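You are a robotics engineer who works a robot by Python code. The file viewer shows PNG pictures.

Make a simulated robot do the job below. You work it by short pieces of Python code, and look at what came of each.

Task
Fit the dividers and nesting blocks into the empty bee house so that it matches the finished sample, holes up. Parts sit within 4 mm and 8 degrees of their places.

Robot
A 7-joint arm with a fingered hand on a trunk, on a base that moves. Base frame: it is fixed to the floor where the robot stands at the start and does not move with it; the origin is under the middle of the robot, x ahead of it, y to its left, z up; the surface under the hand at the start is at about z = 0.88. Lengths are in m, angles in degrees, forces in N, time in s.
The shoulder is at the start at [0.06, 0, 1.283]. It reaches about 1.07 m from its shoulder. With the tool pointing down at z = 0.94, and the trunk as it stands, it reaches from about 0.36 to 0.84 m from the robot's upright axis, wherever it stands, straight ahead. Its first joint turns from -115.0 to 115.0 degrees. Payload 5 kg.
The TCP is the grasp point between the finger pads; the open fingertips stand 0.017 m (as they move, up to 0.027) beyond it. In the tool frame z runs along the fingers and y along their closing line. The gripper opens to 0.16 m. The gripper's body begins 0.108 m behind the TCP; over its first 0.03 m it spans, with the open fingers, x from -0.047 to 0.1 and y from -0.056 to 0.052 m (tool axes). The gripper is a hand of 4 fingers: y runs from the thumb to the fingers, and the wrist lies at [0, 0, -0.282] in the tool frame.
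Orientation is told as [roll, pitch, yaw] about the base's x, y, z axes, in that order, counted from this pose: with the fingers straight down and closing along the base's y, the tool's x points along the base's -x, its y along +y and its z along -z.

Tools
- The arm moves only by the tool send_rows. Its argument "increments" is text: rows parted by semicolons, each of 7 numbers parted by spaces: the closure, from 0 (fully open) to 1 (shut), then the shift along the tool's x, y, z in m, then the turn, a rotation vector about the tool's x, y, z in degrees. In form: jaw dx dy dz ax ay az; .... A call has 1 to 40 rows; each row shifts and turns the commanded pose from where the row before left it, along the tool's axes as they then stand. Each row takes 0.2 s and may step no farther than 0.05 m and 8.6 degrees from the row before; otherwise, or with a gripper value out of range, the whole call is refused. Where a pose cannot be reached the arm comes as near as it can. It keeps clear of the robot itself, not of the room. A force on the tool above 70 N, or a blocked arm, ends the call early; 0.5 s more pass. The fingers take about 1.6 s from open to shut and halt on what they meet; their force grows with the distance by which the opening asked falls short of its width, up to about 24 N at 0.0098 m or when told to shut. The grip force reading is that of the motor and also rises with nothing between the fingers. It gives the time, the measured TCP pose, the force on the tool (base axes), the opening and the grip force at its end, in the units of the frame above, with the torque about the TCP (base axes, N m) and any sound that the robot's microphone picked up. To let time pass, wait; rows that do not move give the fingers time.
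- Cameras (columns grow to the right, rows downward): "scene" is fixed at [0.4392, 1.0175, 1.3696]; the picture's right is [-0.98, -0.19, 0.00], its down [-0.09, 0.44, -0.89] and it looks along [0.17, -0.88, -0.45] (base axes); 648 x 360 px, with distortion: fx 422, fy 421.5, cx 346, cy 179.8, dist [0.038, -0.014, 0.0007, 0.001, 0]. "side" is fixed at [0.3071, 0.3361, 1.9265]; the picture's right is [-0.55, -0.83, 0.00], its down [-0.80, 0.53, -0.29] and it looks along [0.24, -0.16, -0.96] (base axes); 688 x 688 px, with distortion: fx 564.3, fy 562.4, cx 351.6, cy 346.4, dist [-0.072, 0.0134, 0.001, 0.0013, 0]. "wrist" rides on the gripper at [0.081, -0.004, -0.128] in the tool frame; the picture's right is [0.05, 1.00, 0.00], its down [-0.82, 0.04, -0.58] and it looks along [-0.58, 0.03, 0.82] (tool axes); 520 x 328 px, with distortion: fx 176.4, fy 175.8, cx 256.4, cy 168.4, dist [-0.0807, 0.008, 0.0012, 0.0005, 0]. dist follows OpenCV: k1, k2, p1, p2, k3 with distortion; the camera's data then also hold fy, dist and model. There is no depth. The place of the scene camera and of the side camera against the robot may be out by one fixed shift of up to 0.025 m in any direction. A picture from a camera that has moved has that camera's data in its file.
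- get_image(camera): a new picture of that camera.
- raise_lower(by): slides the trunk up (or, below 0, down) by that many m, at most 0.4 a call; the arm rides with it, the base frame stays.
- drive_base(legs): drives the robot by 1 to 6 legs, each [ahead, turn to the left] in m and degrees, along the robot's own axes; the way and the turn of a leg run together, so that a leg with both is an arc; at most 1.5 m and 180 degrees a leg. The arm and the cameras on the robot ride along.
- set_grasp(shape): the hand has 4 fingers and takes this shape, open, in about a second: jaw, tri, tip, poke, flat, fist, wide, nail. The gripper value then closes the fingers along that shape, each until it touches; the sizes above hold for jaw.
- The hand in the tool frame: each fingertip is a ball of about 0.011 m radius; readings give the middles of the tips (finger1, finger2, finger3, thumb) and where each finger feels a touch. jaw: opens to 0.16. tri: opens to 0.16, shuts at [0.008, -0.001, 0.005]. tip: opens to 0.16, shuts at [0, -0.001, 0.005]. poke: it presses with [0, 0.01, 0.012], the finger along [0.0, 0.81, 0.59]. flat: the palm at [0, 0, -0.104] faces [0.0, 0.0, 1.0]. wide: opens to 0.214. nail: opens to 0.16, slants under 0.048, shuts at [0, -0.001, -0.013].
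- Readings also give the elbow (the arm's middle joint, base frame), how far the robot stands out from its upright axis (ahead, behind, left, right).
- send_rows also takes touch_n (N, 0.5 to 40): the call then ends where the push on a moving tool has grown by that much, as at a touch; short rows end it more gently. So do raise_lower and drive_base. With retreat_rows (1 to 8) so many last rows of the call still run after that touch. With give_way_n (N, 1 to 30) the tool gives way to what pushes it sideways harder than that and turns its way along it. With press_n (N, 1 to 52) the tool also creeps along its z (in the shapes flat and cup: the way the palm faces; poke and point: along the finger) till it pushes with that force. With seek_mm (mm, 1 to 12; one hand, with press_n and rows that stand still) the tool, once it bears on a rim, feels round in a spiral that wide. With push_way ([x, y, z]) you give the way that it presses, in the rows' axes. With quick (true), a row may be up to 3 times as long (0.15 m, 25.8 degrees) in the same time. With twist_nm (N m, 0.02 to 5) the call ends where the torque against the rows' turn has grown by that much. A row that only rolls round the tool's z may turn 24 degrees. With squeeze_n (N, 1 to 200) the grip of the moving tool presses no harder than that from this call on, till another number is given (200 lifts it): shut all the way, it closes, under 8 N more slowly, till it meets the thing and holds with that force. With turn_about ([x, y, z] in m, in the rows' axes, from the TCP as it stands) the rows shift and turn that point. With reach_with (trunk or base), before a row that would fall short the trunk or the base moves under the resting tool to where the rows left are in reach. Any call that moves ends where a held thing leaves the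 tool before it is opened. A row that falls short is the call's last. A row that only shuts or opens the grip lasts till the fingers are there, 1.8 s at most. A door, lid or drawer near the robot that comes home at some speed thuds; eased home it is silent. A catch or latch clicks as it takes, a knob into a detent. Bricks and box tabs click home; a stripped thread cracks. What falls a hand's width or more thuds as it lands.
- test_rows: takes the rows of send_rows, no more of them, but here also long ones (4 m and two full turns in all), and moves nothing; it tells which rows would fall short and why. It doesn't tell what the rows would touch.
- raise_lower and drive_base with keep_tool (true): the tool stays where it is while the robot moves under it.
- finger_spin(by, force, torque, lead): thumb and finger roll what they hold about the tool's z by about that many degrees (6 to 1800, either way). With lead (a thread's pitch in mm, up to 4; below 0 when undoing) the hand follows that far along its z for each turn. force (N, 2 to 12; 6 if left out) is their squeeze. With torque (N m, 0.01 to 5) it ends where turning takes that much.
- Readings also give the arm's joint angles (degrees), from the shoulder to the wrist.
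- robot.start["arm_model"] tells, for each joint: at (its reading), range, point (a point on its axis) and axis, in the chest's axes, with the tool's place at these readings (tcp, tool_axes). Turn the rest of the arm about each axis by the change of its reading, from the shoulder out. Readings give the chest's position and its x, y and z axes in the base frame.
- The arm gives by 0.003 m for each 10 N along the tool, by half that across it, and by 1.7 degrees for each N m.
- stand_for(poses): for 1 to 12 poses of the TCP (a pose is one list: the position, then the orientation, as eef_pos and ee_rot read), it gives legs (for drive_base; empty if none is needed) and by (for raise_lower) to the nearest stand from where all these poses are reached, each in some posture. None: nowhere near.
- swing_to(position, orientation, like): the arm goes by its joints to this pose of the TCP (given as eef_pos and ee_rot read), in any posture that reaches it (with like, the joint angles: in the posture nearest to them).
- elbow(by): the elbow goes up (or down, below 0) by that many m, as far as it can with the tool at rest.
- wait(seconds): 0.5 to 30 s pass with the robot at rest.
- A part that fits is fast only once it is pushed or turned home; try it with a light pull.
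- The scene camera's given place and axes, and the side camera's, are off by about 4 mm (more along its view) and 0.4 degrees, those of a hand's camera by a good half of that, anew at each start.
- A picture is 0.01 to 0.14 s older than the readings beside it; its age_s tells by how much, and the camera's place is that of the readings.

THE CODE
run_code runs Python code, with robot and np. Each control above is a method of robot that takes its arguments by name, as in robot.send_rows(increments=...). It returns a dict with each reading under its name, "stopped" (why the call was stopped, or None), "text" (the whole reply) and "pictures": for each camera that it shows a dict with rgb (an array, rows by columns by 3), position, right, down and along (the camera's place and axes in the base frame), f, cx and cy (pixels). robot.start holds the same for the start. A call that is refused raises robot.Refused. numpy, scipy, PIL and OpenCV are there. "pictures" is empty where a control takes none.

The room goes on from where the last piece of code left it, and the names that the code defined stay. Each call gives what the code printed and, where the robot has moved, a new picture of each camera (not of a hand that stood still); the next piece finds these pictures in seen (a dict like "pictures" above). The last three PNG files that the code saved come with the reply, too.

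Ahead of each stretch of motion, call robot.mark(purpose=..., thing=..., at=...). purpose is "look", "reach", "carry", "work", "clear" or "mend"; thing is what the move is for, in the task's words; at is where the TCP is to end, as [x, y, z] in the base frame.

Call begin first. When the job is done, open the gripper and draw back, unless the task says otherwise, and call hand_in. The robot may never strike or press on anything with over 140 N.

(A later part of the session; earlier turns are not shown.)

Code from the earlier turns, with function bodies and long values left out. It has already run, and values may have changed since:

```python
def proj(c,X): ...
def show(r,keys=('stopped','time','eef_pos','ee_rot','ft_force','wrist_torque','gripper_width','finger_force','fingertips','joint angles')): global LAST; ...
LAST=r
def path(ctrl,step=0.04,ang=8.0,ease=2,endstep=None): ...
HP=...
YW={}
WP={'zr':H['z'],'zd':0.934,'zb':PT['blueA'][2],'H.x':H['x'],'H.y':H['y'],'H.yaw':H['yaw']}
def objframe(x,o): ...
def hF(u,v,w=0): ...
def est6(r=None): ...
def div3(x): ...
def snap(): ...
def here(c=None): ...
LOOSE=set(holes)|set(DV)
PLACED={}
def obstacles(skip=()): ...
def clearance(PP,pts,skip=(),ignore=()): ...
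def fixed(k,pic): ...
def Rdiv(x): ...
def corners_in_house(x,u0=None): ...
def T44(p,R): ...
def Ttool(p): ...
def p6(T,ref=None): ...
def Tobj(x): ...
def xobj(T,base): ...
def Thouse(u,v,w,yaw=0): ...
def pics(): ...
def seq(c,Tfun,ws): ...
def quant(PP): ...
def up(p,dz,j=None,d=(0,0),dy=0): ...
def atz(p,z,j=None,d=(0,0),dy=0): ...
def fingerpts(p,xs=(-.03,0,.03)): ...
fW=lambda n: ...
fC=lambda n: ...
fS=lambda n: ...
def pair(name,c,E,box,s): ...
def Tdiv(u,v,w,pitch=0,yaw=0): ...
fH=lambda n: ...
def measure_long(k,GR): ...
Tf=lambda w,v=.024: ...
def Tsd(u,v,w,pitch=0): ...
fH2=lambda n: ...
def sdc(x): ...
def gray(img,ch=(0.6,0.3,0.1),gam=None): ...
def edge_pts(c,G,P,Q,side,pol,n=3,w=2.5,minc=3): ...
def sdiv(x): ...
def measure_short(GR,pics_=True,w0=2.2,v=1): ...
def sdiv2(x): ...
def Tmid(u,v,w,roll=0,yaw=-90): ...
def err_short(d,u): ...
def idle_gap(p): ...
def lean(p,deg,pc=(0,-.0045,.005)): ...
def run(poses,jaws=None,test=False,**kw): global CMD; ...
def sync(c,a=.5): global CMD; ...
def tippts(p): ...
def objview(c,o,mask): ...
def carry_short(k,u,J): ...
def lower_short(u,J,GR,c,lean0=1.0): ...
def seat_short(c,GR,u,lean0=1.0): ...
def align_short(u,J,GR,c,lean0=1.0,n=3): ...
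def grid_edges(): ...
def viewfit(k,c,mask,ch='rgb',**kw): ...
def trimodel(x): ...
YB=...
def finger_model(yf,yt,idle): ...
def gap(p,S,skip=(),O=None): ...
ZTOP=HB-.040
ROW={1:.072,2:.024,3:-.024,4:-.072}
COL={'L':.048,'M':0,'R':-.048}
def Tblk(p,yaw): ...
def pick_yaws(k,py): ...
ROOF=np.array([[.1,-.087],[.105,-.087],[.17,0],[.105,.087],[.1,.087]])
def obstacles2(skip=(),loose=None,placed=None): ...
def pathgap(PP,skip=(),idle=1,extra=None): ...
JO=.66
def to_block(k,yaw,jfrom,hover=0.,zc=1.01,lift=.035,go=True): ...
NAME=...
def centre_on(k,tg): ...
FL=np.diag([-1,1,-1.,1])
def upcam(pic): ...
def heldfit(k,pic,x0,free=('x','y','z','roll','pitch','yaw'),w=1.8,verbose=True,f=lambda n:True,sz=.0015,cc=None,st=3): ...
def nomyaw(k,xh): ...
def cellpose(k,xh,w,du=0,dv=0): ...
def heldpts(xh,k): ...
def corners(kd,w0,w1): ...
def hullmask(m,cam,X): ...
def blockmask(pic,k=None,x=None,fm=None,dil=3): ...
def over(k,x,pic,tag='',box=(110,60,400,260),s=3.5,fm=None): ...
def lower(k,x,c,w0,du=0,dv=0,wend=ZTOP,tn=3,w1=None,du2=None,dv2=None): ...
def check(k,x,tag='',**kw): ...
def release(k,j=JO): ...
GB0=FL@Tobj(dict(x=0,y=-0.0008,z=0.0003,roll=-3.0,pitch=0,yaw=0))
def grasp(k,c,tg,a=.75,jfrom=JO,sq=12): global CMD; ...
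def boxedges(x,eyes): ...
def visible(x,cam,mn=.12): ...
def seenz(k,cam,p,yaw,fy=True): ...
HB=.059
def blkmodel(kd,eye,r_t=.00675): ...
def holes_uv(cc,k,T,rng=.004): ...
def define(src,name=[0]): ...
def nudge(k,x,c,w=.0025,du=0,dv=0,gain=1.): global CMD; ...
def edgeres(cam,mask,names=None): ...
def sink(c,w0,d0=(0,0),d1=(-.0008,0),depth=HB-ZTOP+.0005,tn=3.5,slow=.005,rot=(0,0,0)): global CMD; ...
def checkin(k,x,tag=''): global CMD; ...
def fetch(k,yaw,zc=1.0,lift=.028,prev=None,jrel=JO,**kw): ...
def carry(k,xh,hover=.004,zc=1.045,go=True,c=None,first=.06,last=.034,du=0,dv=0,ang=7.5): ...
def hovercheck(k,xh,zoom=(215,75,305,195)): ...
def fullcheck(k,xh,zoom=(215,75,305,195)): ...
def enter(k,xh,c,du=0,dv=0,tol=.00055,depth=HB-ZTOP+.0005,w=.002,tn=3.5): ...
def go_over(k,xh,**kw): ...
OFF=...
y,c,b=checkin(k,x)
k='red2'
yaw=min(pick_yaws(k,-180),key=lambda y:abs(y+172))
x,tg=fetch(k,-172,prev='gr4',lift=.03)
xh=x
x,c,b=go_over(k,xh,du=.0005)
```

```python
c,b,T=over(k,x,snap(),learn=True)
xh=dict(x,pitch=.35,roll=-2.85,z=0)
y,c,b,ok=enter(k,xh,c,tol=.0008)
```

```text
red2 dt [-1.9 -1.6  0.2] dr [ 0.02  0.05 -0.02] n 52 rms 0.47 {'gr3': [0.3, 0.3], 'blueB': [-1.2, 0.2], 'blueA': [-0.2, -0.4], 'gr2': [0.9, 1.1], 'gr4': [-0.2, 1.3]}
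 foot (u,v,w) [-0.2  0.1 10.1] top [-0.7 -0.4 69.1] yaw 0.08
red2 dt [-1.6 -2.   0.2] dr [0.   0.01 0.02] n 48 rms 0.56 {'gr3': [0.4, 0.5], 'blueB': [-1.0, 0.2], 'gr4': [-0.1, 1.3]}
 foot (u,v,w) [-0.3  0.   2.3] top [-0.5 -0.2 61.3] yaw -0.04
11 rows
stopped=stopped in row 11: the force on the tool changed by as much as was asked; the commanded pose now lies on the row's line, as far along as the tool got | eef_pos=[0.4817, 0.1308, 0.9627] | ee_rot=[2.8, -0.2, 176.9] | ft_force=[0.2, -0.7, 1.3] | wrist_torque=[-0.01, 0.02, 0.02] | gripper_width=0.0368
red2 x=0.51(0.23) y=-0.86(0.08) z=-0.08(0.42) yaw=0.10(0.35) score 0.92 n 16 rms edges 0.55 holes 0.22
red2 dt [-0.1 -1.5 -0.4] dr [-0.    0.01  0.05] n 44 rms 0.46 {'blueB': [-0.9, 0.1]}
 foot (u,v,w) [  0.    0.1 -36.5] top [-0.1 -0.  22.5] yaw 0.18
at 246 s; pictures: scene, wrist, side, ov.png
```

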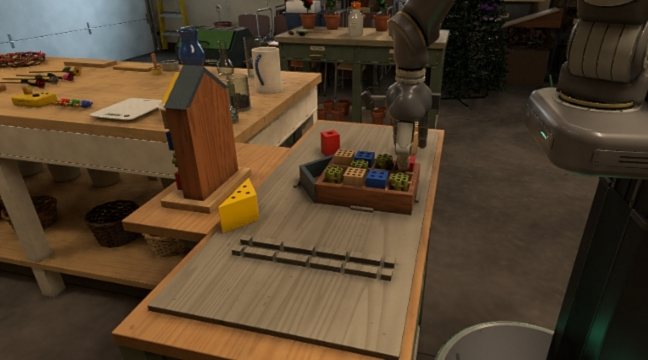

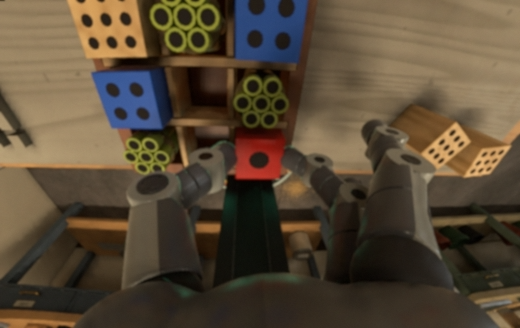

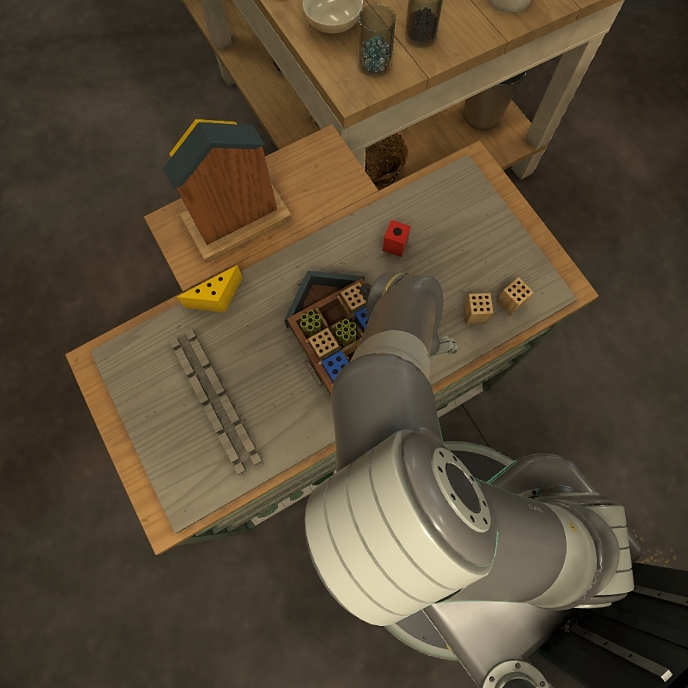

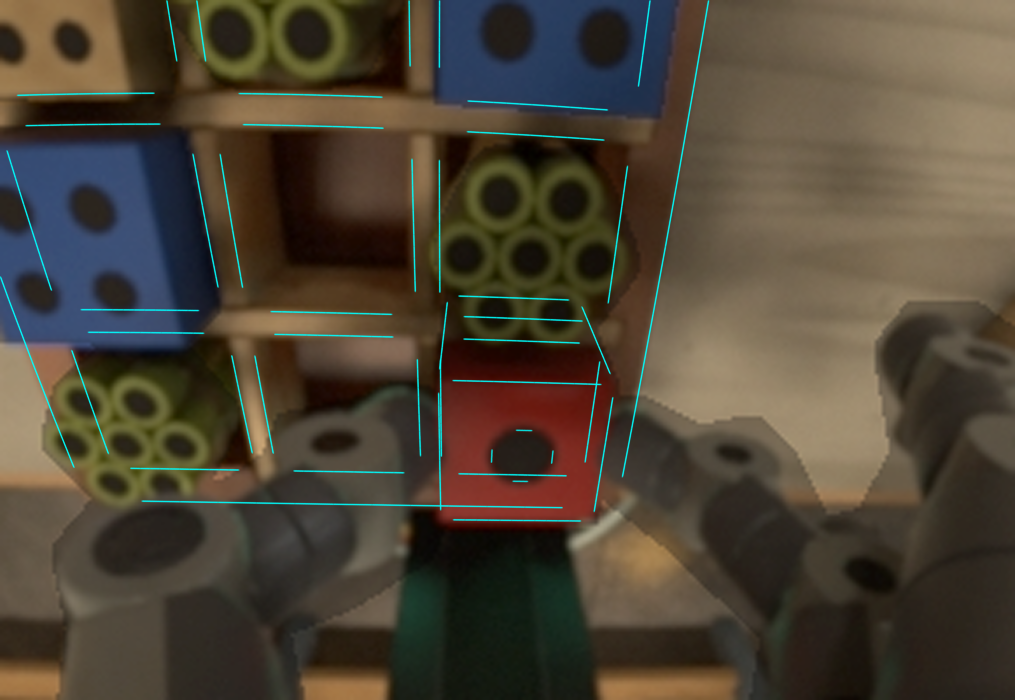

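```python
CMD=c.copy(); PLACED['red2']=hF(ROW[4],COL['R'],ZTOP); OFF['red2']=([0,0],.0007)
k='tan4'; print(pick_yaws(k,-270),YW[k]); yaw=min(pick_yaws(k,-270),key=lambda y:abs(y+263))
def reachpath(k,yaw,jfrom=JO,hover=0.,zc=1.0,lift=.03,c=None):
    c=CMD.copy() if c is None else c; tg=p6(Tblk(objframe(WP,k)[0],yaw)@np.linalg.inv(GB0),yaw)
    dv=tg[:2]-c[:2]; L=np.linalg.norm(dv); dv/=L; dy=tg[5]-c[5]
    mid=atz(c,zc+.01,JO,dv*min(.03,L*.2),dy*.08); mid[3:5]=(c[3:5]+tg[3:5])/2
    return quant(path([up(c,0,jfrom),up(c,lift,jfrom),mid,atz(tg,zc+.01,JO,-dv*min(.035,L*.2),-dy*.08),up(tg,max(.04,hover+.012),JO),up(tg,hover,JO)],step=.04)),tg
PP,tg=reachpath(k,yaw); print(tg,pathgap(PP[2:],skip=[k]))
xh0=xobj(FL@GB0,{}); 
LOOSE.discard(k); P2=carry(k,xh0,hover=.009,last=.029,go=False,first=.068,c=tg); LOOSE.add(k)
P3=np.array([up(P2[-1],-.023,1),up(P2[-1],-.046,1)])
print(run(PP,test=True)['text'][:200]); AL=np.r_[PP[::2],PP[-1:],P2[2::2],P3]; print(len(AL)); print(run(AL,test=True)['text'][:400])
Q=P3.copy(); Q[:,6]=.75; print(pathgap(Q,idle=0)); Q[:,6]=JO; print(pathgap(Q,idle=1))
print([(j['range']) for j in robot.start['arm_model']['joints']] if 'joints' in robot.start['arm_model'] else robot.start['arm_model'])
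```

```text
[np.float64(-263.2999999999993), np.float64(-173.29999999999927), np.float64(-83.29999999999927), np.float64(6.700000000000735)] 6.700000000000735
[   0.4671   -0.1368    0.9532    3.        0.     -263.3   ] (np.float64(20.1), 'red2', 0.0)
tan4 rows 19 fingers (np.float64(32.4), 'tan3', 0.0) with block (np.float64(18.0), 'red2', 12.0) target [   0.4823    0.1801    1.0068    3.        0.     -273.1503]
14 every row is in reach
fingertips at the last pose, as now bent (base frame): [[0.375, -0.177, 0.953], [0.438, -0.14, 0.948], [0.369, -0.117, 0.954], [0.496, -0.133, 0.947]]
every row is in reach
fingertips at the last pose, as now bent (base frame): [[0.375, -0.177, 0.953], [0.438, -0.14, 0.948], [0.369, -0.117, 0.954], [0.496, -0.133, 0.947]]
20
19 every row is in reach
fingertips at the last pose, as now bent (base frame): [[0.386, 0.156, 0.961], [0.454, 0.182, 0.957], [0.389, 0.216, 0.962], [0.512, 0.179, 0.956]]
every row is in reach
fingertips at the last pose, as now bent (base frame): [[0.386, 0.156, 0.961], [0.454, 0.182, 0.957], [0.389, 0.216, 0.962], [0.512, 0.179, 0.956]]
(np.float64(4.5), 'house', 1.0)
(np.float64(4.1), 'house', 1.0)
{'at': [18.22, 15.92, -15.42, 113.57, -10.63, 59.84, -142.52], 'range': [[-112.0, 112.0], [-18.0, 155.0], [-147.0, 147.0], [2.0, 147.0], [-164.0, 164.0], [-164.0, 164.0], [-172.0, 172.0]], 'point': [[0.06, 0.0, -0.0999], [0.0599, 0.0, 0.0001], [0.0902, -0.0099, 0.1117], [0.1922, -0.0546, 0.3617], [0.2931, -0.1245, 0.3135], [0.4607, -0.2483, 0.1459], [0.4607, -0.2483, 0.0759]], 'axis': [[0.0, 0.0, -1.0], [0.3127, 0.9498, 0.0], [0.2604, -0.0858, 0.9617], [0.5443, 0.8357, -0.0729], [0.6268, -0.4629, -0.6268], [0.6878, 0.5269, -0.4994], [0.0007, 0.0006, -1.0]], 'slides': [False, False, False, False, False, False, False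], 'tcp': [0.4609, -0.2481, -0.1358], 'tool_axes': [[-1.0, 0.0004, -0.0007], [0.0004, 1.0, 0.0006], [0.0007, 0.0006, -1.0]]}
at 246 s; pictures: scene, wrist, side
```

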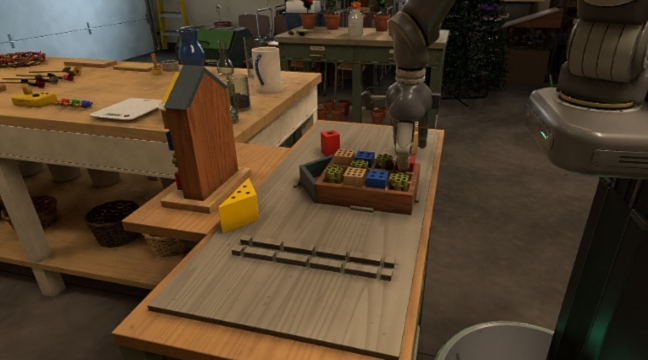

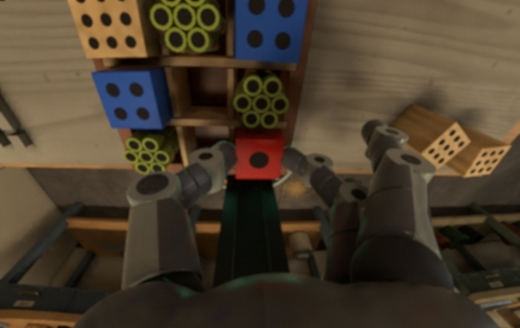

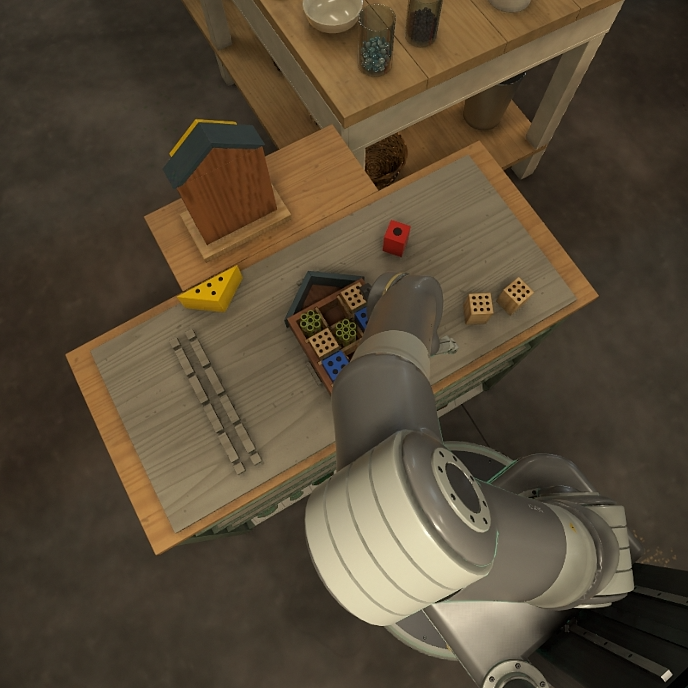

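```python
x,tg=fetch(k,-263,prev='red2',lift=.03); print(LAST['elbow'],LAST['joint angles'])
```

```text
tan4 rows 14 gap (np.float64(19.1), 'red2', 0.0) to the block itself (np.float64(19.1), 'red2', 0.0)
stopped=None | eef_pos=[0.4818, 0.132, 0.9618] | gripper_width=0.0534 | ft_force=[0.6, -0.8, -0.4]
tan4 rows 14 gap (np.float64(19.1), 'red2', 0.0) to the block itself (np.float64(19.1), 'red2', 0.0)
stopped=None | eef_pos=[0.4696, -0.1385, 0.9773] | ee_rot=[2.8, -0.2, 96.5] | gripper_width=0.0535 | joint angles=[-14.9, 53.0, -71.8, 120.3, 40.3, 69.0, 67.4]
top seen off by [-0.2  1.4] -0.3 0.9
off (mm) [ 1.7 -1.1 -1.9]
stopped=None | eef_pos=[0.4652, -0.1344, 0.9541] | ee_rot=[2.8, -0.1, 96.6] | ft_force=[-0.6, 0.2, -0.6] | gripper_width=0.0363 | finger_force=12.1 | touch=[None, [-0.0001, 0.0205, 0.0054], None, [0.0007, -0.0205, 0.0046]]
tan4 x=-1.21(0.17) y=-1.15(0.05) z=0.38(0.28) roll=-3.49(0.20) pitch=-0.18(0.16) yaw=0.14(0.21) score 0.92 n 29 rms edges 0.36 holes 0.11
   {'t0': [0.41, 0.4, 0.15, 0.2], 't1': [-0.09, -0.95, -0.15, 0.35], 't2': [0.96, 0.4, -0.15, -0.5], 'bot': [0.11, 0.05, -0.2, 0.05, -0.2], 'v1': [0.06, 0.21, 0.01, -0.09], 'v-1': [0.2, -0.0, 0.1, 0.2], 't3': [-0.04, -0.4, -0.7, 0.05]}
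[0.4442, 0.2051, 1.4352] [-13.9, 54.7, -69.3, 121.4, 44.3, 66.4, 66.3]
at 253 s; pictures: scene, wrist, side, w.png
```

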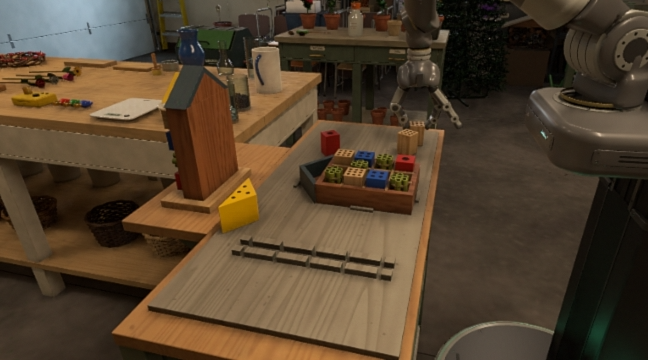

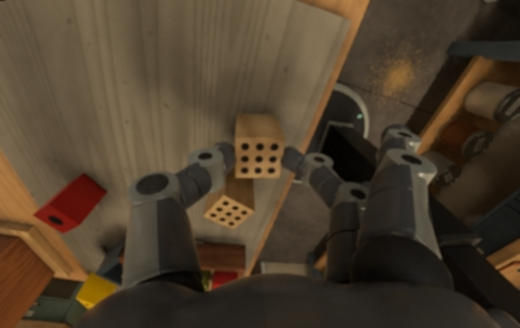

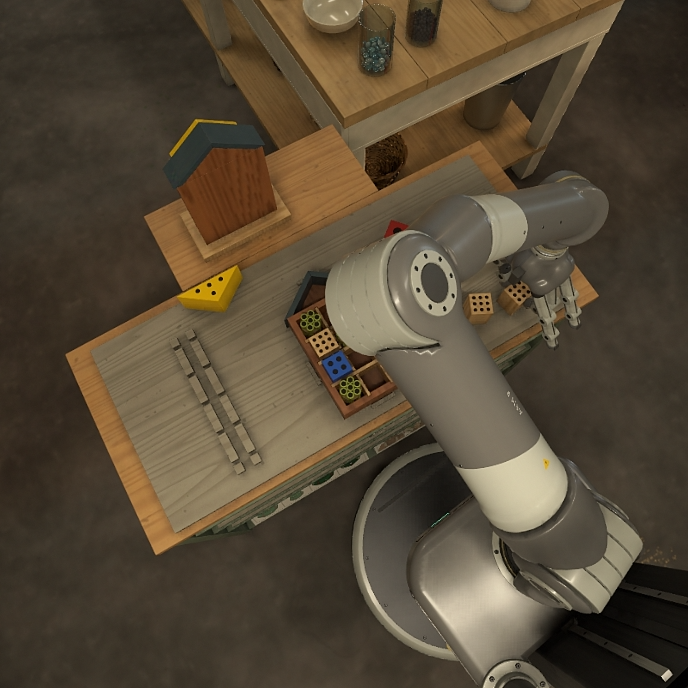

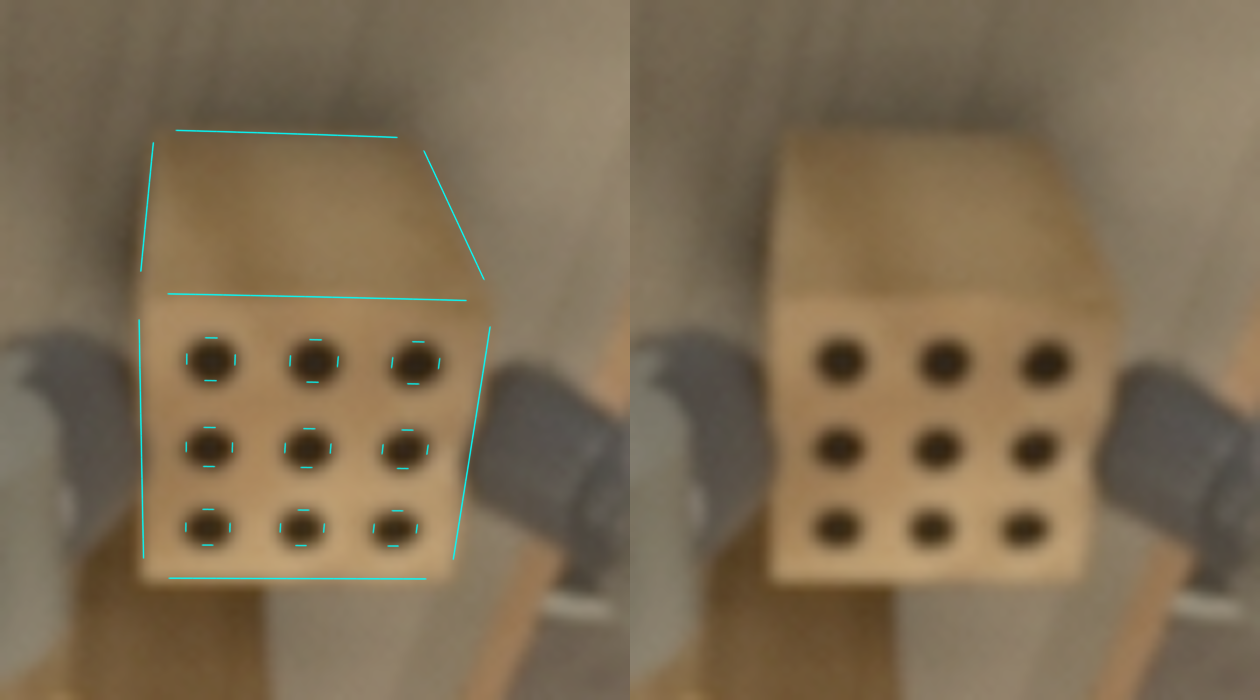

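```python
xh=x; x,c,b=go_over(k,xh,du=.0005,dv=-.0005)
```

```text
tan4 rows 19 fingers (np.float64(32.4), 'tan3', 0.0) with block (np.float64(17.8), 'red2', 12.0) target [   0.4825    0.1808    1.0067    3.492     0.1868 -273.2776]
19 every row is in reach
fingertips at the last pose, as now bent (base frame): [[0.372, 0.158, 1.016], [0.454, 0.183, 1.004], [0.376, 0.218, 1.017], [0.512, 0.18, 1.002]]
tan4 rows 19 fingers (np.float64(32.4), 'tan3', 0.0) with block (np.float64(17.8), 'red2', 12.0) target [   0.4825    0.1808    1.0067    3.492     0.1868 -273.2776]
stopped=None | eef_pos=[0.4811, 0.1814, 1.0077] | ee_rot=[3.6, 0.2, 86.3] | gripper_width=0.0365 | finger_force=12.2 | joint angles=[-72.5, 62.2, -89.6, 134.1, 41.2, 86.7, 103.9]
tan4 x=-0.56(0.19) y=-1.16(0.05) z=-0.64(0.29) roll=-3.67(0.19) pitch=0.27(0.16) yaw=-0.08(0.22) score 0.87 n 29 rms edges 0.42 holes 0.11
   {'t0': [-0.1, 0.5, -0.24, 0.71], 't1': [-0.44, -0.95, -0.05, -0.25], 't2': [-0.24, -0.74, -0.64, -0.34], 'bot': [-0.1, -0.1, 0.1, 0.0, -0.15], 'v1': [0.16, 0.25, -0.05, -0.0], 'v-1': [0.15, 0.66, 0.36, -0.09], 't3': [-0.04, -0.04, -0.79, 0.86]}
tan4 dt [-2.3 -0.3  0.5] dr [-0.01  0.03 -0.02] n 53 rms 0.42 {'blueA': [-0.3, -0.5], 'gr2': [1.1, 0.9], 'tan2': [-0.2, 0.9], 'gr4': [-0.0, 1.2], 'red2': [-0.4, -0.4]}
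 foot (u,v,w) [-3.6  0.2  8.8] top [-3.6  0.8 67.8] yaw -0.49
seen - commanded [-4.   0.8  0.8  0.2  0.1 -0.3]
at 257 s; pictures: scene, wrist, side, ov.png, w.png
```

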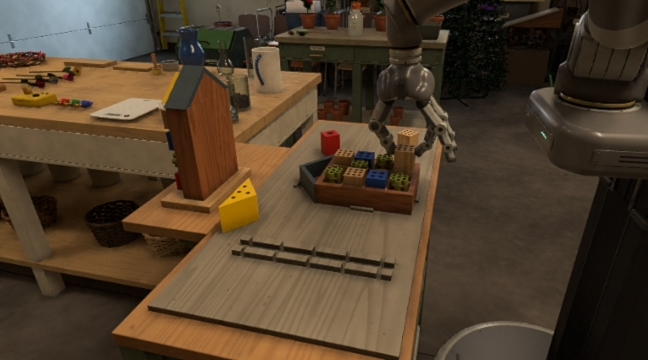

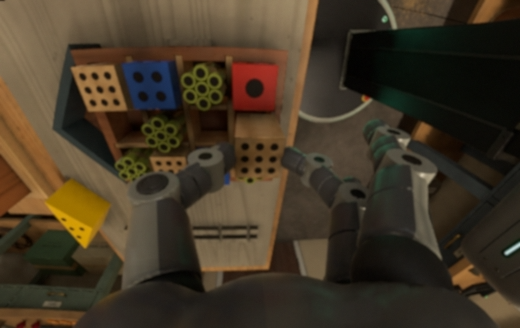

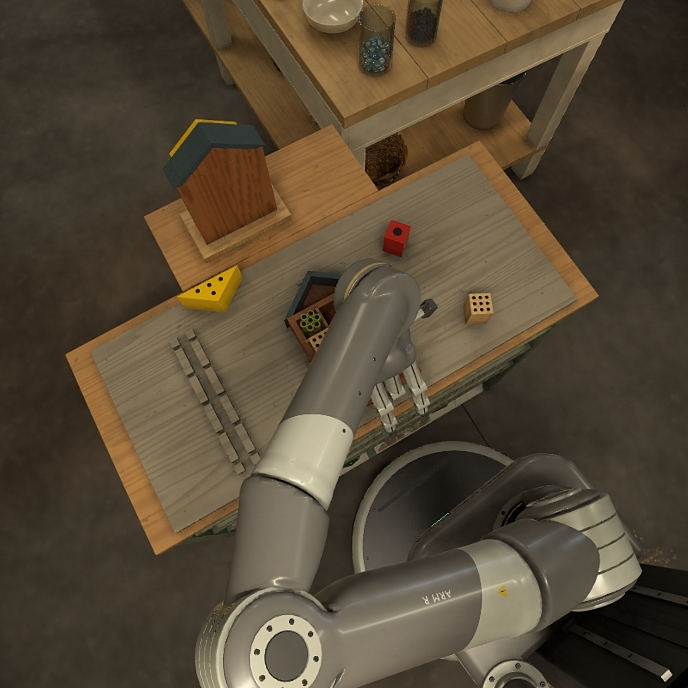

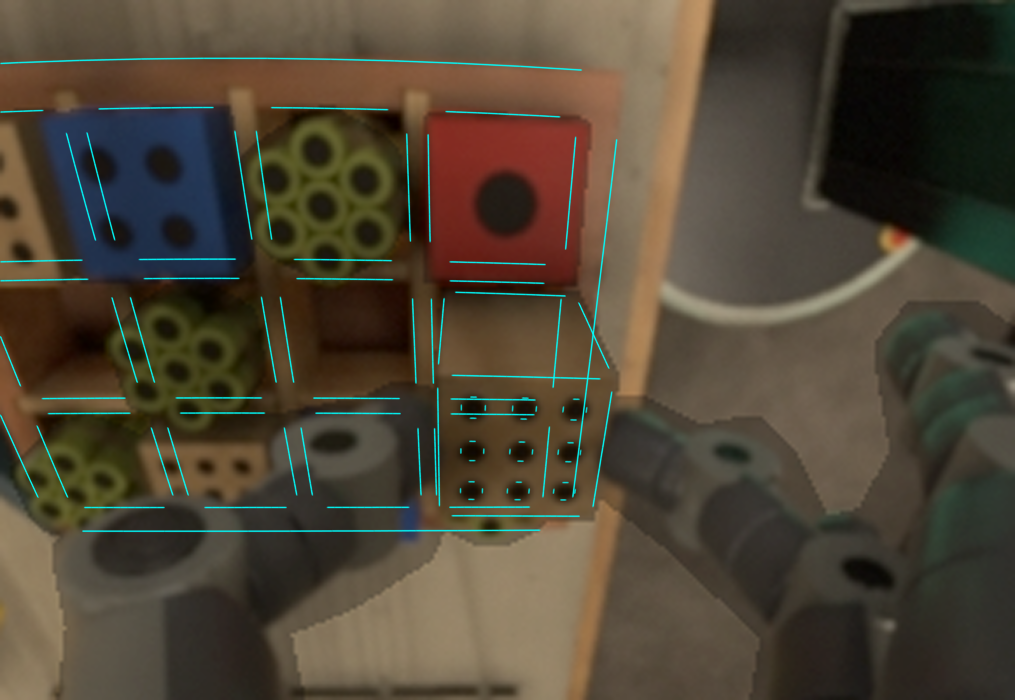

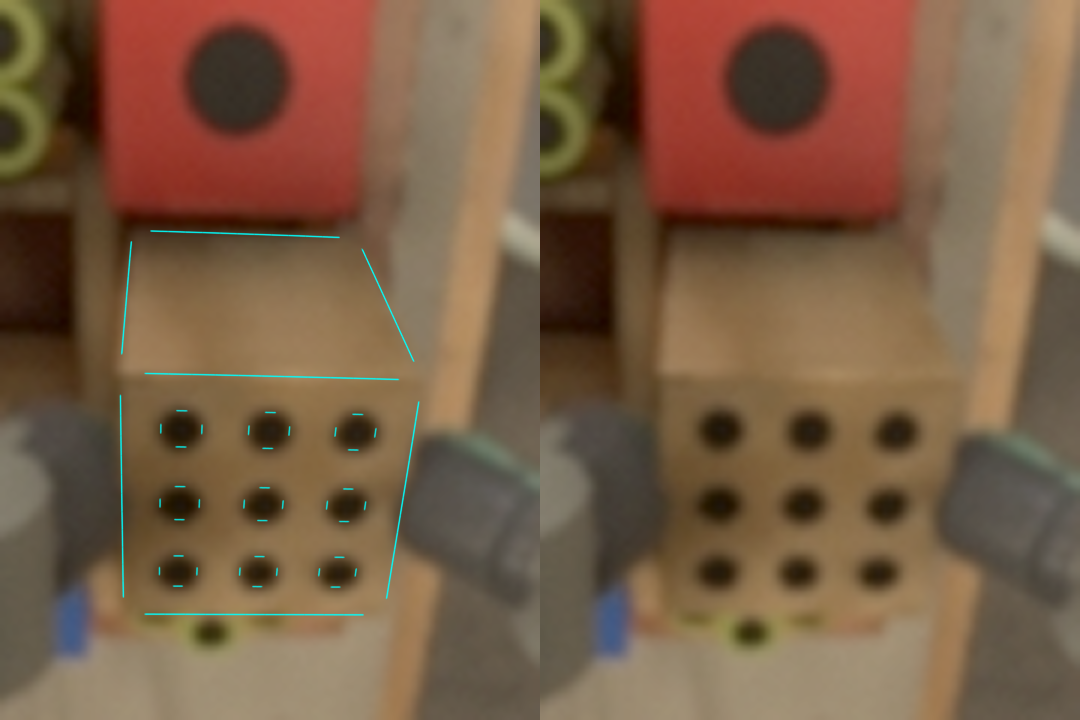

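```python
c,b,T=over(k,x,snap(),learn=True)
xh=dict(x,x=-.0009,z=-.0001,pitch=0.0,roll=-3.58)
y,c,b,ok=enter(k,xh,c,tol=.0008); print(LAST['elbow'],LAST['joint angles'])
```

```text
tan4 dt [-2.4 -0.3  0.6] dr [-0.01  0.03  0.  ] n 52 rms 0.34 {'blueA': [-0.3, -0.5], 'gr2': [1.0, 0.9], 'tan2': [-0.2, 0.9], 'gr4': [-0.0, 1.2], 'red2': [-0.5, -0.4]}
 foot (u,v,w) [-3.7  0.2  8.9] top [-3.7  0.7 67.9] yaw -0.47
tan4 dt [-2.9 -0.7 -0.1] dr [-0.02  0.02  0.01] n 52 rms 0.34 {'blueA': [-0.3, -0.5], 'gr2': [1.1, 0.9], 'tan2': [-0.2, 0.8], 'gr4': [-0.1, 1.2], 'red2': [-0.4, -0.4]}
 foot (u,v,w) [ 0.5 -0.2  2.2] top [ 0.5  0.1 61.2] yaw 0.14
11 rows
stopped=None | eef_pos=[0.4839, 0.1818, 0.962] | ee_rot=[3.6, 0.1, 86.9] | ft_force=[0.6, 0.1, -0.8] | wrist_torque=[-0.03, -0.03, -0.01] | gripper_width=0.0361
tan4 x=-1.18(0.20) y=-1.08(0.05) z=0.30(0.33) yaw=0.02(0.20) score 0.86 n 16 rms edges 0.44 holes 0.10
tan4 dt [-2.2 -0.1 -0.3] dr [-0.01  0.04 -0.04] n 54 rms 0.30 {'gr3': [0.5, 0.3], 'blueA': [-0.3, -0.4], 'tan2': [-0.2, 0.8], 'gr4': [-0.1, 0.8]}
 foot (u,v,w) [  0.8   0.4 -36.8] top [ 0.9  0.7 22.2] yaw 0.06
[0.2743, 0.4759, 1.3783] [-69.5, 66.2, -82.9, 134.2, 49.5, 83.8, 102.0]
at 260 s; pictures: scene, wrist, side, ov.png
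```

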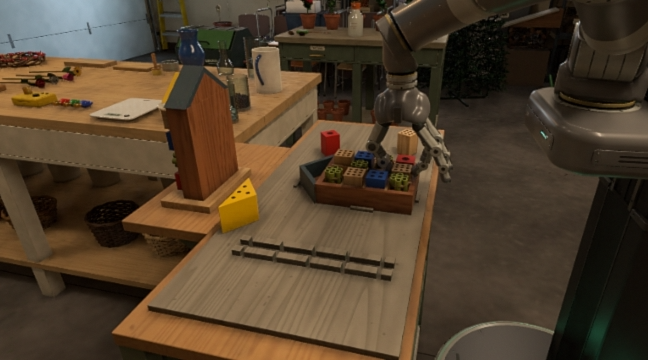

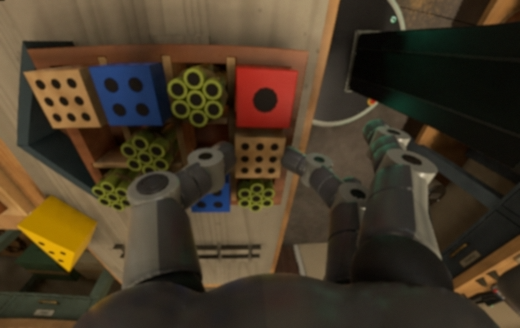

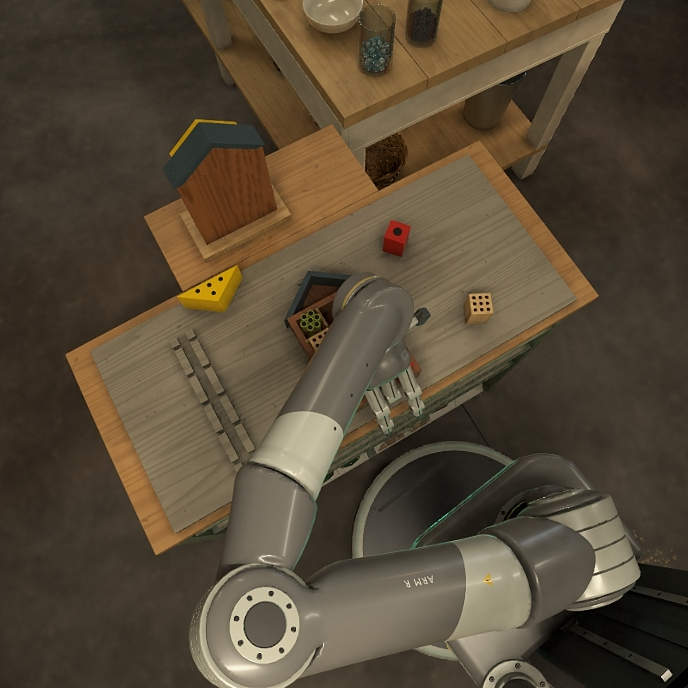

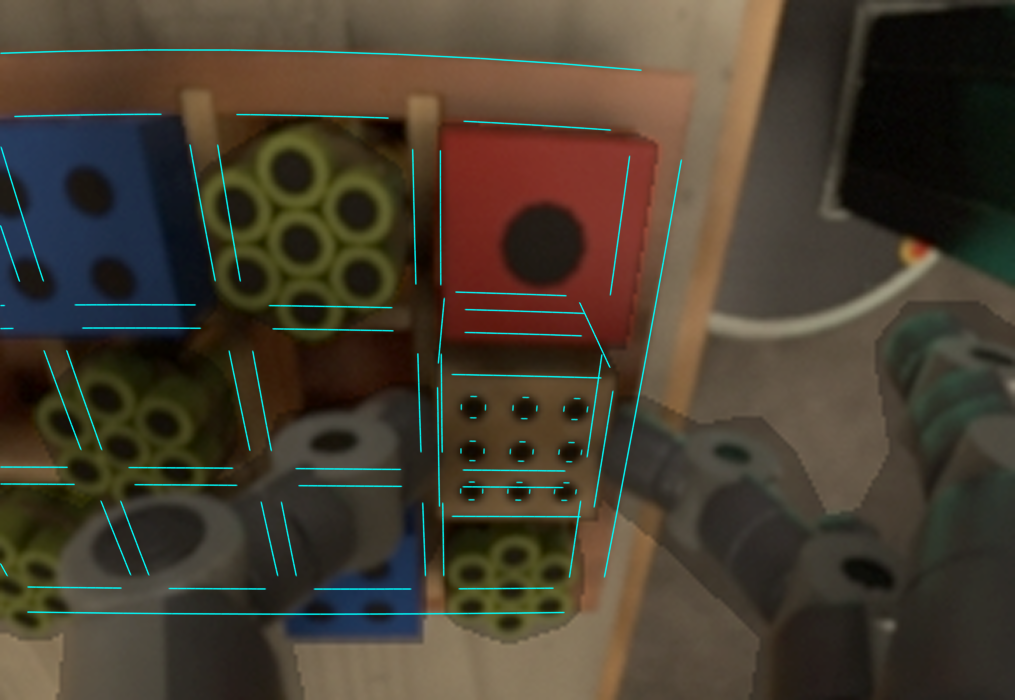

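```python
CMD=c.copy(); PLACED['tan4']=hF(ROW[4],COL['M'],ZTOP); OFF['tan4']=([.0006,.0004],.0007)
print(YB, objframe(WP,'yel'), YW.get('yel')); print(ROOF)
P=pics(); S_,C_=fixed('S',P['side']),fixed('C',P['scene'])
```

```text
{'x': np.float64(0.8084401719856857), 'y': np.float64(0.33724856886198307), 'z': np.float64(0.9534541439619195), 'yaw': np.float64(176.8097266449663), 'b': np.float64(0.06508627855908614), 'h': np.float64(0.04840217288913966)} (array([0.7935, 0.3381, 0.9535]), 0.0) 176.49999999997976
[[ 0.1   -0.087]
 [ 0.105 -0.087]
 [ 0.17   0.   ]
 [ 0.105  0.087]
 [ 0.1    0.087]]
at 260 s; pictures: none, as the robot has not moved
```

```python
HPY0=HP['yel']; HP['yel']=(HPY0[0]+[.015,0],HPY0[1]); UY=.1065
define('''
def topgrid(kd,res=0.0007):
    u=np.arange(-0.04,0.04,res); G=np.array(np.meshgrid(u,u)).reshape(2,-1).T
    P_,rad=HP[kd]; d=np.min(np.linalg.norm(G[:,None]-P_[None],axis=2),axis=1)
    m={'gr':d<0.0062,'yel':d<0.007,'red':d<0.015}.get(kd,np.abs(G).max(1)<0.0172)
    return G[m],d[m]-rad
def yelmodel(kd,eye):
    memo={}
    def model(x):
        T=Tobj(x); R=T[:3,:3]; F=lambda p,w=0: T[:3,3]+R@np.r_[p,w]; e=memo.setdefault('e',R.T@(eye-T[:3,3])); E={}
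        b,h=x.get('b',.065),x.get('h',.0484); V=np.array([[0,-b],[h,0],[0,b]]); P_,rad=HP['yel']; vis=[]; Ns=[]
        for i,p in enumerate(P_):
            for j in range(4):
                a=2*np.pi*j/4; n=np.array([np.cos(a),np.sin(a)]); t=np.array([-n[1],n[0]])*rad*.25
                E[f'h{i}_{j}']=(F(p+n*rad-t),F(p+n*rad+t),R@np.r_[n,0],1,1)
        for i in range(3):
            A,B=V[i],V[(i+1)%3]; t=(B-A)/np.linalg.norm(B-A); n=np.array([t[1],-t[0]]); Ns.append(n); vis.append(memo.setdefault(i,n@(e[:2]-A)>.012))
            segs=((.08,.36),(.64,.92)) if i==2 else ((.1,.85),) if i==0 else ((.15,.9),)
            for j,(a0,a1) in enumerate(segs): E[f't{i}{j}']=(F(A+(B-A)*a0),F(A+(B-A)*a1),-R@np.r_[n,0],0,4 if i==2 else 6)
            if vis[i]: E[f'bot{i}']=(F(A+(B-A)*.1,-HB),F(A+(B-A)*.9,-HB),-R@np.r_[n,0],0,7)
        for i in range(3):
            if vis[i]!=vis[i-1]:
                d=(V[(i+1)%3] if vis[i] else V[i-1])-V[i]; E[f'v{i}']=(F(V[i],-.006 if i!=1 else -.03),F(V[i],-HB+.005),R@np.r_[d/np.linalg.norm(d),0],0,4)
        return E
    return model
''')
xw=dict(x=YB['x'],y=YB['y'],z=YB['z'],roll=0,pitch=0,yaw=YB['yaw'])
for cam in (S_,C_):
    y_,_,m=heldfit('yel',None,xw,free=('x','y','yaw'),cc=cam,verbose=2,w=1.2)
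uv=proj(C_,[[xw['x'],xw['y'],xw['z']]])[0].astype(int); pair('c.png',C_,m(y_),(uv[0]-25,uv[1]-25,uv[0]+35,uv[1]+45),9)
GY=GB0@Tblk([0,-.0242,0],90); JY=.61
tgY=p6(Tobj(xw)@np.linalg.inv(GY),-273); print(tgY)
HAND=np.array([[.081,-.004,-.128,.03],[.1,0,-.14,.025],[0,0,-.135,.06],[0,0,-.2,.05],[0,0,-.282,.075]])
c=CMD.copy(); d=tgY[:2]-c[:2]; d/=np.linalg.norm(d)
PY_=quant(path([up(c,0,JO),up(c,.03,JO),atz(c,1.01,JO,d*.03),atz(tgY,1.012,JY,-d*.035),up(tgY,.04,JY),up(tgY,.025,JY)],step=.04))
print(len(PY_),pathgap(PY_[2:],extra=HAND),pathgap(np.array([up(tgY,.025,JY),up(tgY,0,JY)]),skip=['yel'],extra=HAND))
def carry_y(xh,c,hover=.009,last=.029,zc=1.04):
    tg=cellpose('yel',xh,HB+hover); dy=tg[5]-c[5]
    a=atz(c,zc,1,(-.02,-.005),dy*.04); m_=(a+atz(tg,zc,1))/2; m_[:2]=(.705,.265); m_[5]=c[5]+dy*.47; b=atz(tg,zc+.004,1,(-.002,.015),-dy*.06)
    PP=path([up(c,0,1),up(c,.06,1),a,m_,b,up(tg,last+.008,1),up(tg,last,1)],step=.035,ang=8.3)
    return np.r_[PP,[up(tg,last*q,1) for q in(.68,.36,.12,0,0)]]
def ypts(xh):
    T=FL@Tobj(xh); V=np.array([[.002,-.06],[.045,0],[.002,.06]]); Q=np.array([[*(V[i]+(V[(i+1)%3]-V[i])*t),w,1] for i in range(3) for t in np.arange(0,1,.2) for w in(-HB+.003,-.04)]); return np.c_[(Q@T.T)[:,:3],np.full(len(Q),.003)]
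xy0=xobj(FL@GY,{}); print(xy0); P2=carry_y(xy0,tgY); Q=P2.copy(); Q[:,6]=.7
print(len(P2),pathgap(Q[2:-5],skip=['yel'],idle=0,extra=np.r_[ypts(xy0),HAND]))
O=[o for o in obstacles2(['yel']) if o[0]=='sample']; print(min(gap(p,np.r_[finger_model(.035,.037,1),HAND,ypts(xy0)],O=O)[0] for p in Q))
AL=np.r_[PY_[::2],[up(tgY,0,1)],P2[2::2],[up(P2[-1],-.046,1)]]; print(len(AL)); print(run(AL,test=True)['text'][:500])
```

```text
yel x=808.46(0.08) y=337.18(0.12) yaw=176.73(0.16) score 0.95 n 42 rms edges 0.31 holes 0.12
   {'t00': [0.1, -0.1, -0.0, -0.0, -0.0, -0.1], 'bot0': [-0.1, -0.1, -0.0, -0.05, -0.1, -0.05, -0.0], 't10': [0.1, 0.1, -0.05, 0.05, -0.05, -0.0], 'bot1': [0.05, -0.0, -0.1, -0.05, -0.25, -0.25, -0.15], 't20': [-0.1, 0.0, -0.15, 0.05], 't21': [0.0, 0.05, -0.1, 0.0], 'v0': [-0.95, -0.7, -0.55, -0.65], 'v2': [-0.7, -0.55, -0.65, -0.7]}
yel x=808.27(0.13) y=338.68(0.21) yaw=177.51(0.24) score 0.94 n 35 rms edges 0.27 holes 0.14
   {'t00': [0.15, 0.3, 0.35, 0.25, 0.35, 0.5], 'bot0': [-0.24, -0.15, -0.2, -0.1, -0.05, -0.05, -0.15], 't10': [-0.1, -0.15, -0.15, -0.1, 0.0, 0.15], 't20': [-0.15, -0.1, 0.05, -0.05], 't21': [-0.01, -0.01, 0.19, 0.24], 'v0': [-0.41, -0.66, -0.31, -0.26], 'v1': [-0.34, -0.44, -0.39, -0.44]}
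[   0.7835    0.3386    0.9532    3.        0.     -273.1903]
13 (np.float64(14.2), 'yel', 10.0) (np.float64(39.1), 'sample', 0.0)
{'x': np.float64(0.0), 'y': np.float64(-0.024966834741060685), 'z': np.float64(0.0015665301410792407), 'roll': np.float64(0.0), 'pitch': np.float64(3.0000000000000044), 'yaw': np.float64(89.99999999999999)}
32 (np.float64(21.4), 'gr1', 24.0)
0.04061409631626129
24
23 every row is in reach
fingertips at the last pose, as now bent (base frame): [[0.786, 0.194, 0.963], [0.717, 0.168, 0.957], [0.781, 0.134, 0.963], [0.658, 0.171, 0.956]]
every row is in reach
fingertips at the last pose, as now bent (base frame): [[0.786, 0.194, 0.963], [0.717, 0.168, 0.957], [0.781, 0.134, 0.963], [0.658, 0.171, 0.956]]
at 260 s; pictures: scene, wrist, side, c.png
```

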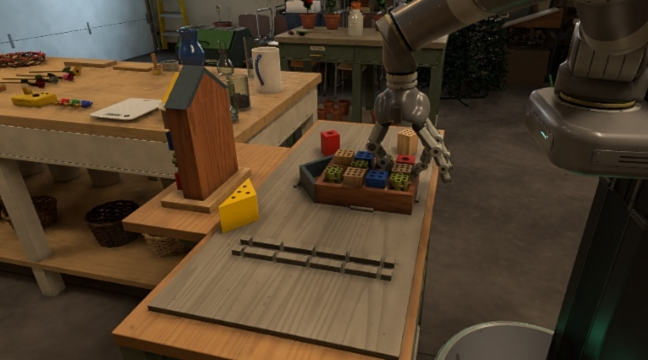

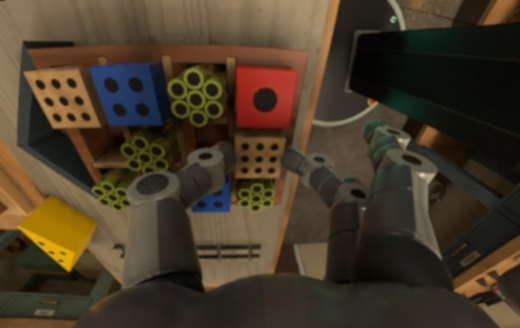

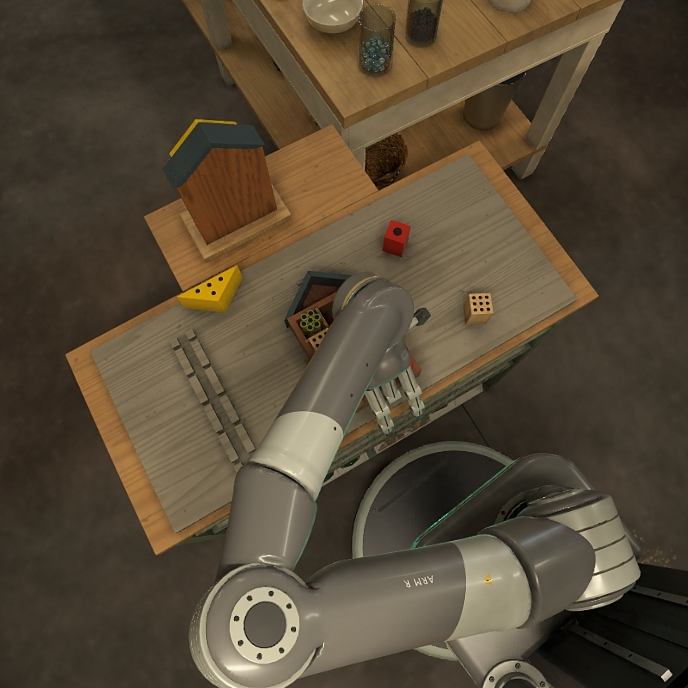

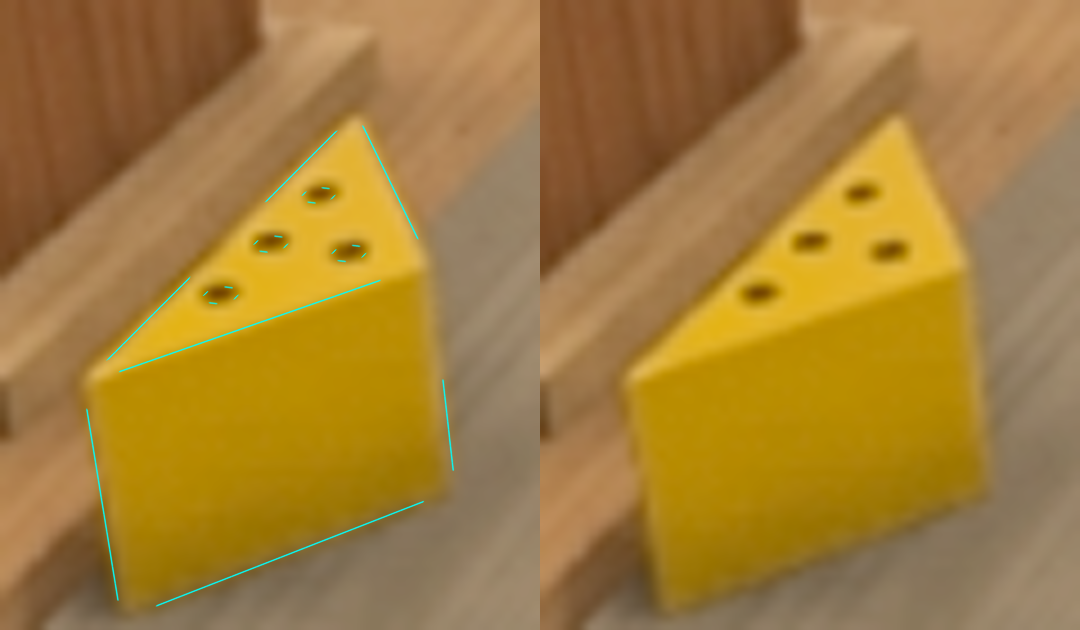

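```python
release('tan4'); k='yel'
robot.mark(purpose='reach',thing=NAME['yel'],at=list(tgY[:3])); r=run(PY_); show(r,('stopped','eef_pos','ee_rot','gripper_width','joint angles','elbow'))
pic=snap(); xin=xobj(FL@np.linalg.inv(Ttool(CMD))@Tobj(xw),{}); print(xin)
x,cc,m=heldfit('yel',pic,xin,verbose=2,f=lambda n:n[0]!='v',st=.3); pair('w.png',cc,m(x),(190,60,330,230),4.5)
c=p6(Tobj(xw)@np.linalg.inv(FL@Tobj(x)),-273); print(c,CMD,here(pic))
```

```text
stopped=None | eef_pos=[0.4838, 0.1818, 0.9621] | gripper_width=0.0538 | ft_force=[-0.1, -1.3, 0.2]
stopped=None | eef_pos=[0.7855, 0.3408, 0.9817] | ee_rot=[2.8, -0.3, 86.8] | gripper_width=0.0614 | joint angles=[-45.2, 77.8, -76.6, 65.4, 40.3, 104.0, 135.4] | elbow=[0.4097, 0.4068, 1.299]
{'x': np.float64(-1.6653345369377348e-16), 'y': np.float64(-0.026275233647134355), 'z': np.float64(-0.023399208227785184), 'roll': np.float64(0.0), 'pitch': np.float64(3.0000000000000044), 'yaw': np.float64(90.0)}
yel x=-2.39(0.21) y=-26.54(0.07) z=-28.31(0.56) roll=0.83(0.40) pitch=3.19(0.33) yaw=90.01(0.10) score 0.84 n 25 rms edges 0.15 holes 0.46
   {'t00': [-0.39, -0.29, -0.29, -0.24, -0.14, -0.04], 't10': [-0.05, 0.2, -0.05, -0.0], 'bot1': [-0.0, -0.0, -0.0, -0.0, 0.05, -0.11, -0.01], 't20': [0.06, 0.11, 0.16, 0.06], 't21': [0.1, -0.2, -0.15, -0.15]}
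[   0.7837    0.3406    0.9832    3.1936   -0.8315 -273.2007] [   0.7835    0.3386    0.9782    3.        0.     -273.1903] [   0.7859    0.3409    0.9815    2.9021   -0.3223 -273.1475]
at 265 s; pictures: scene, wrist, side, w.png
```

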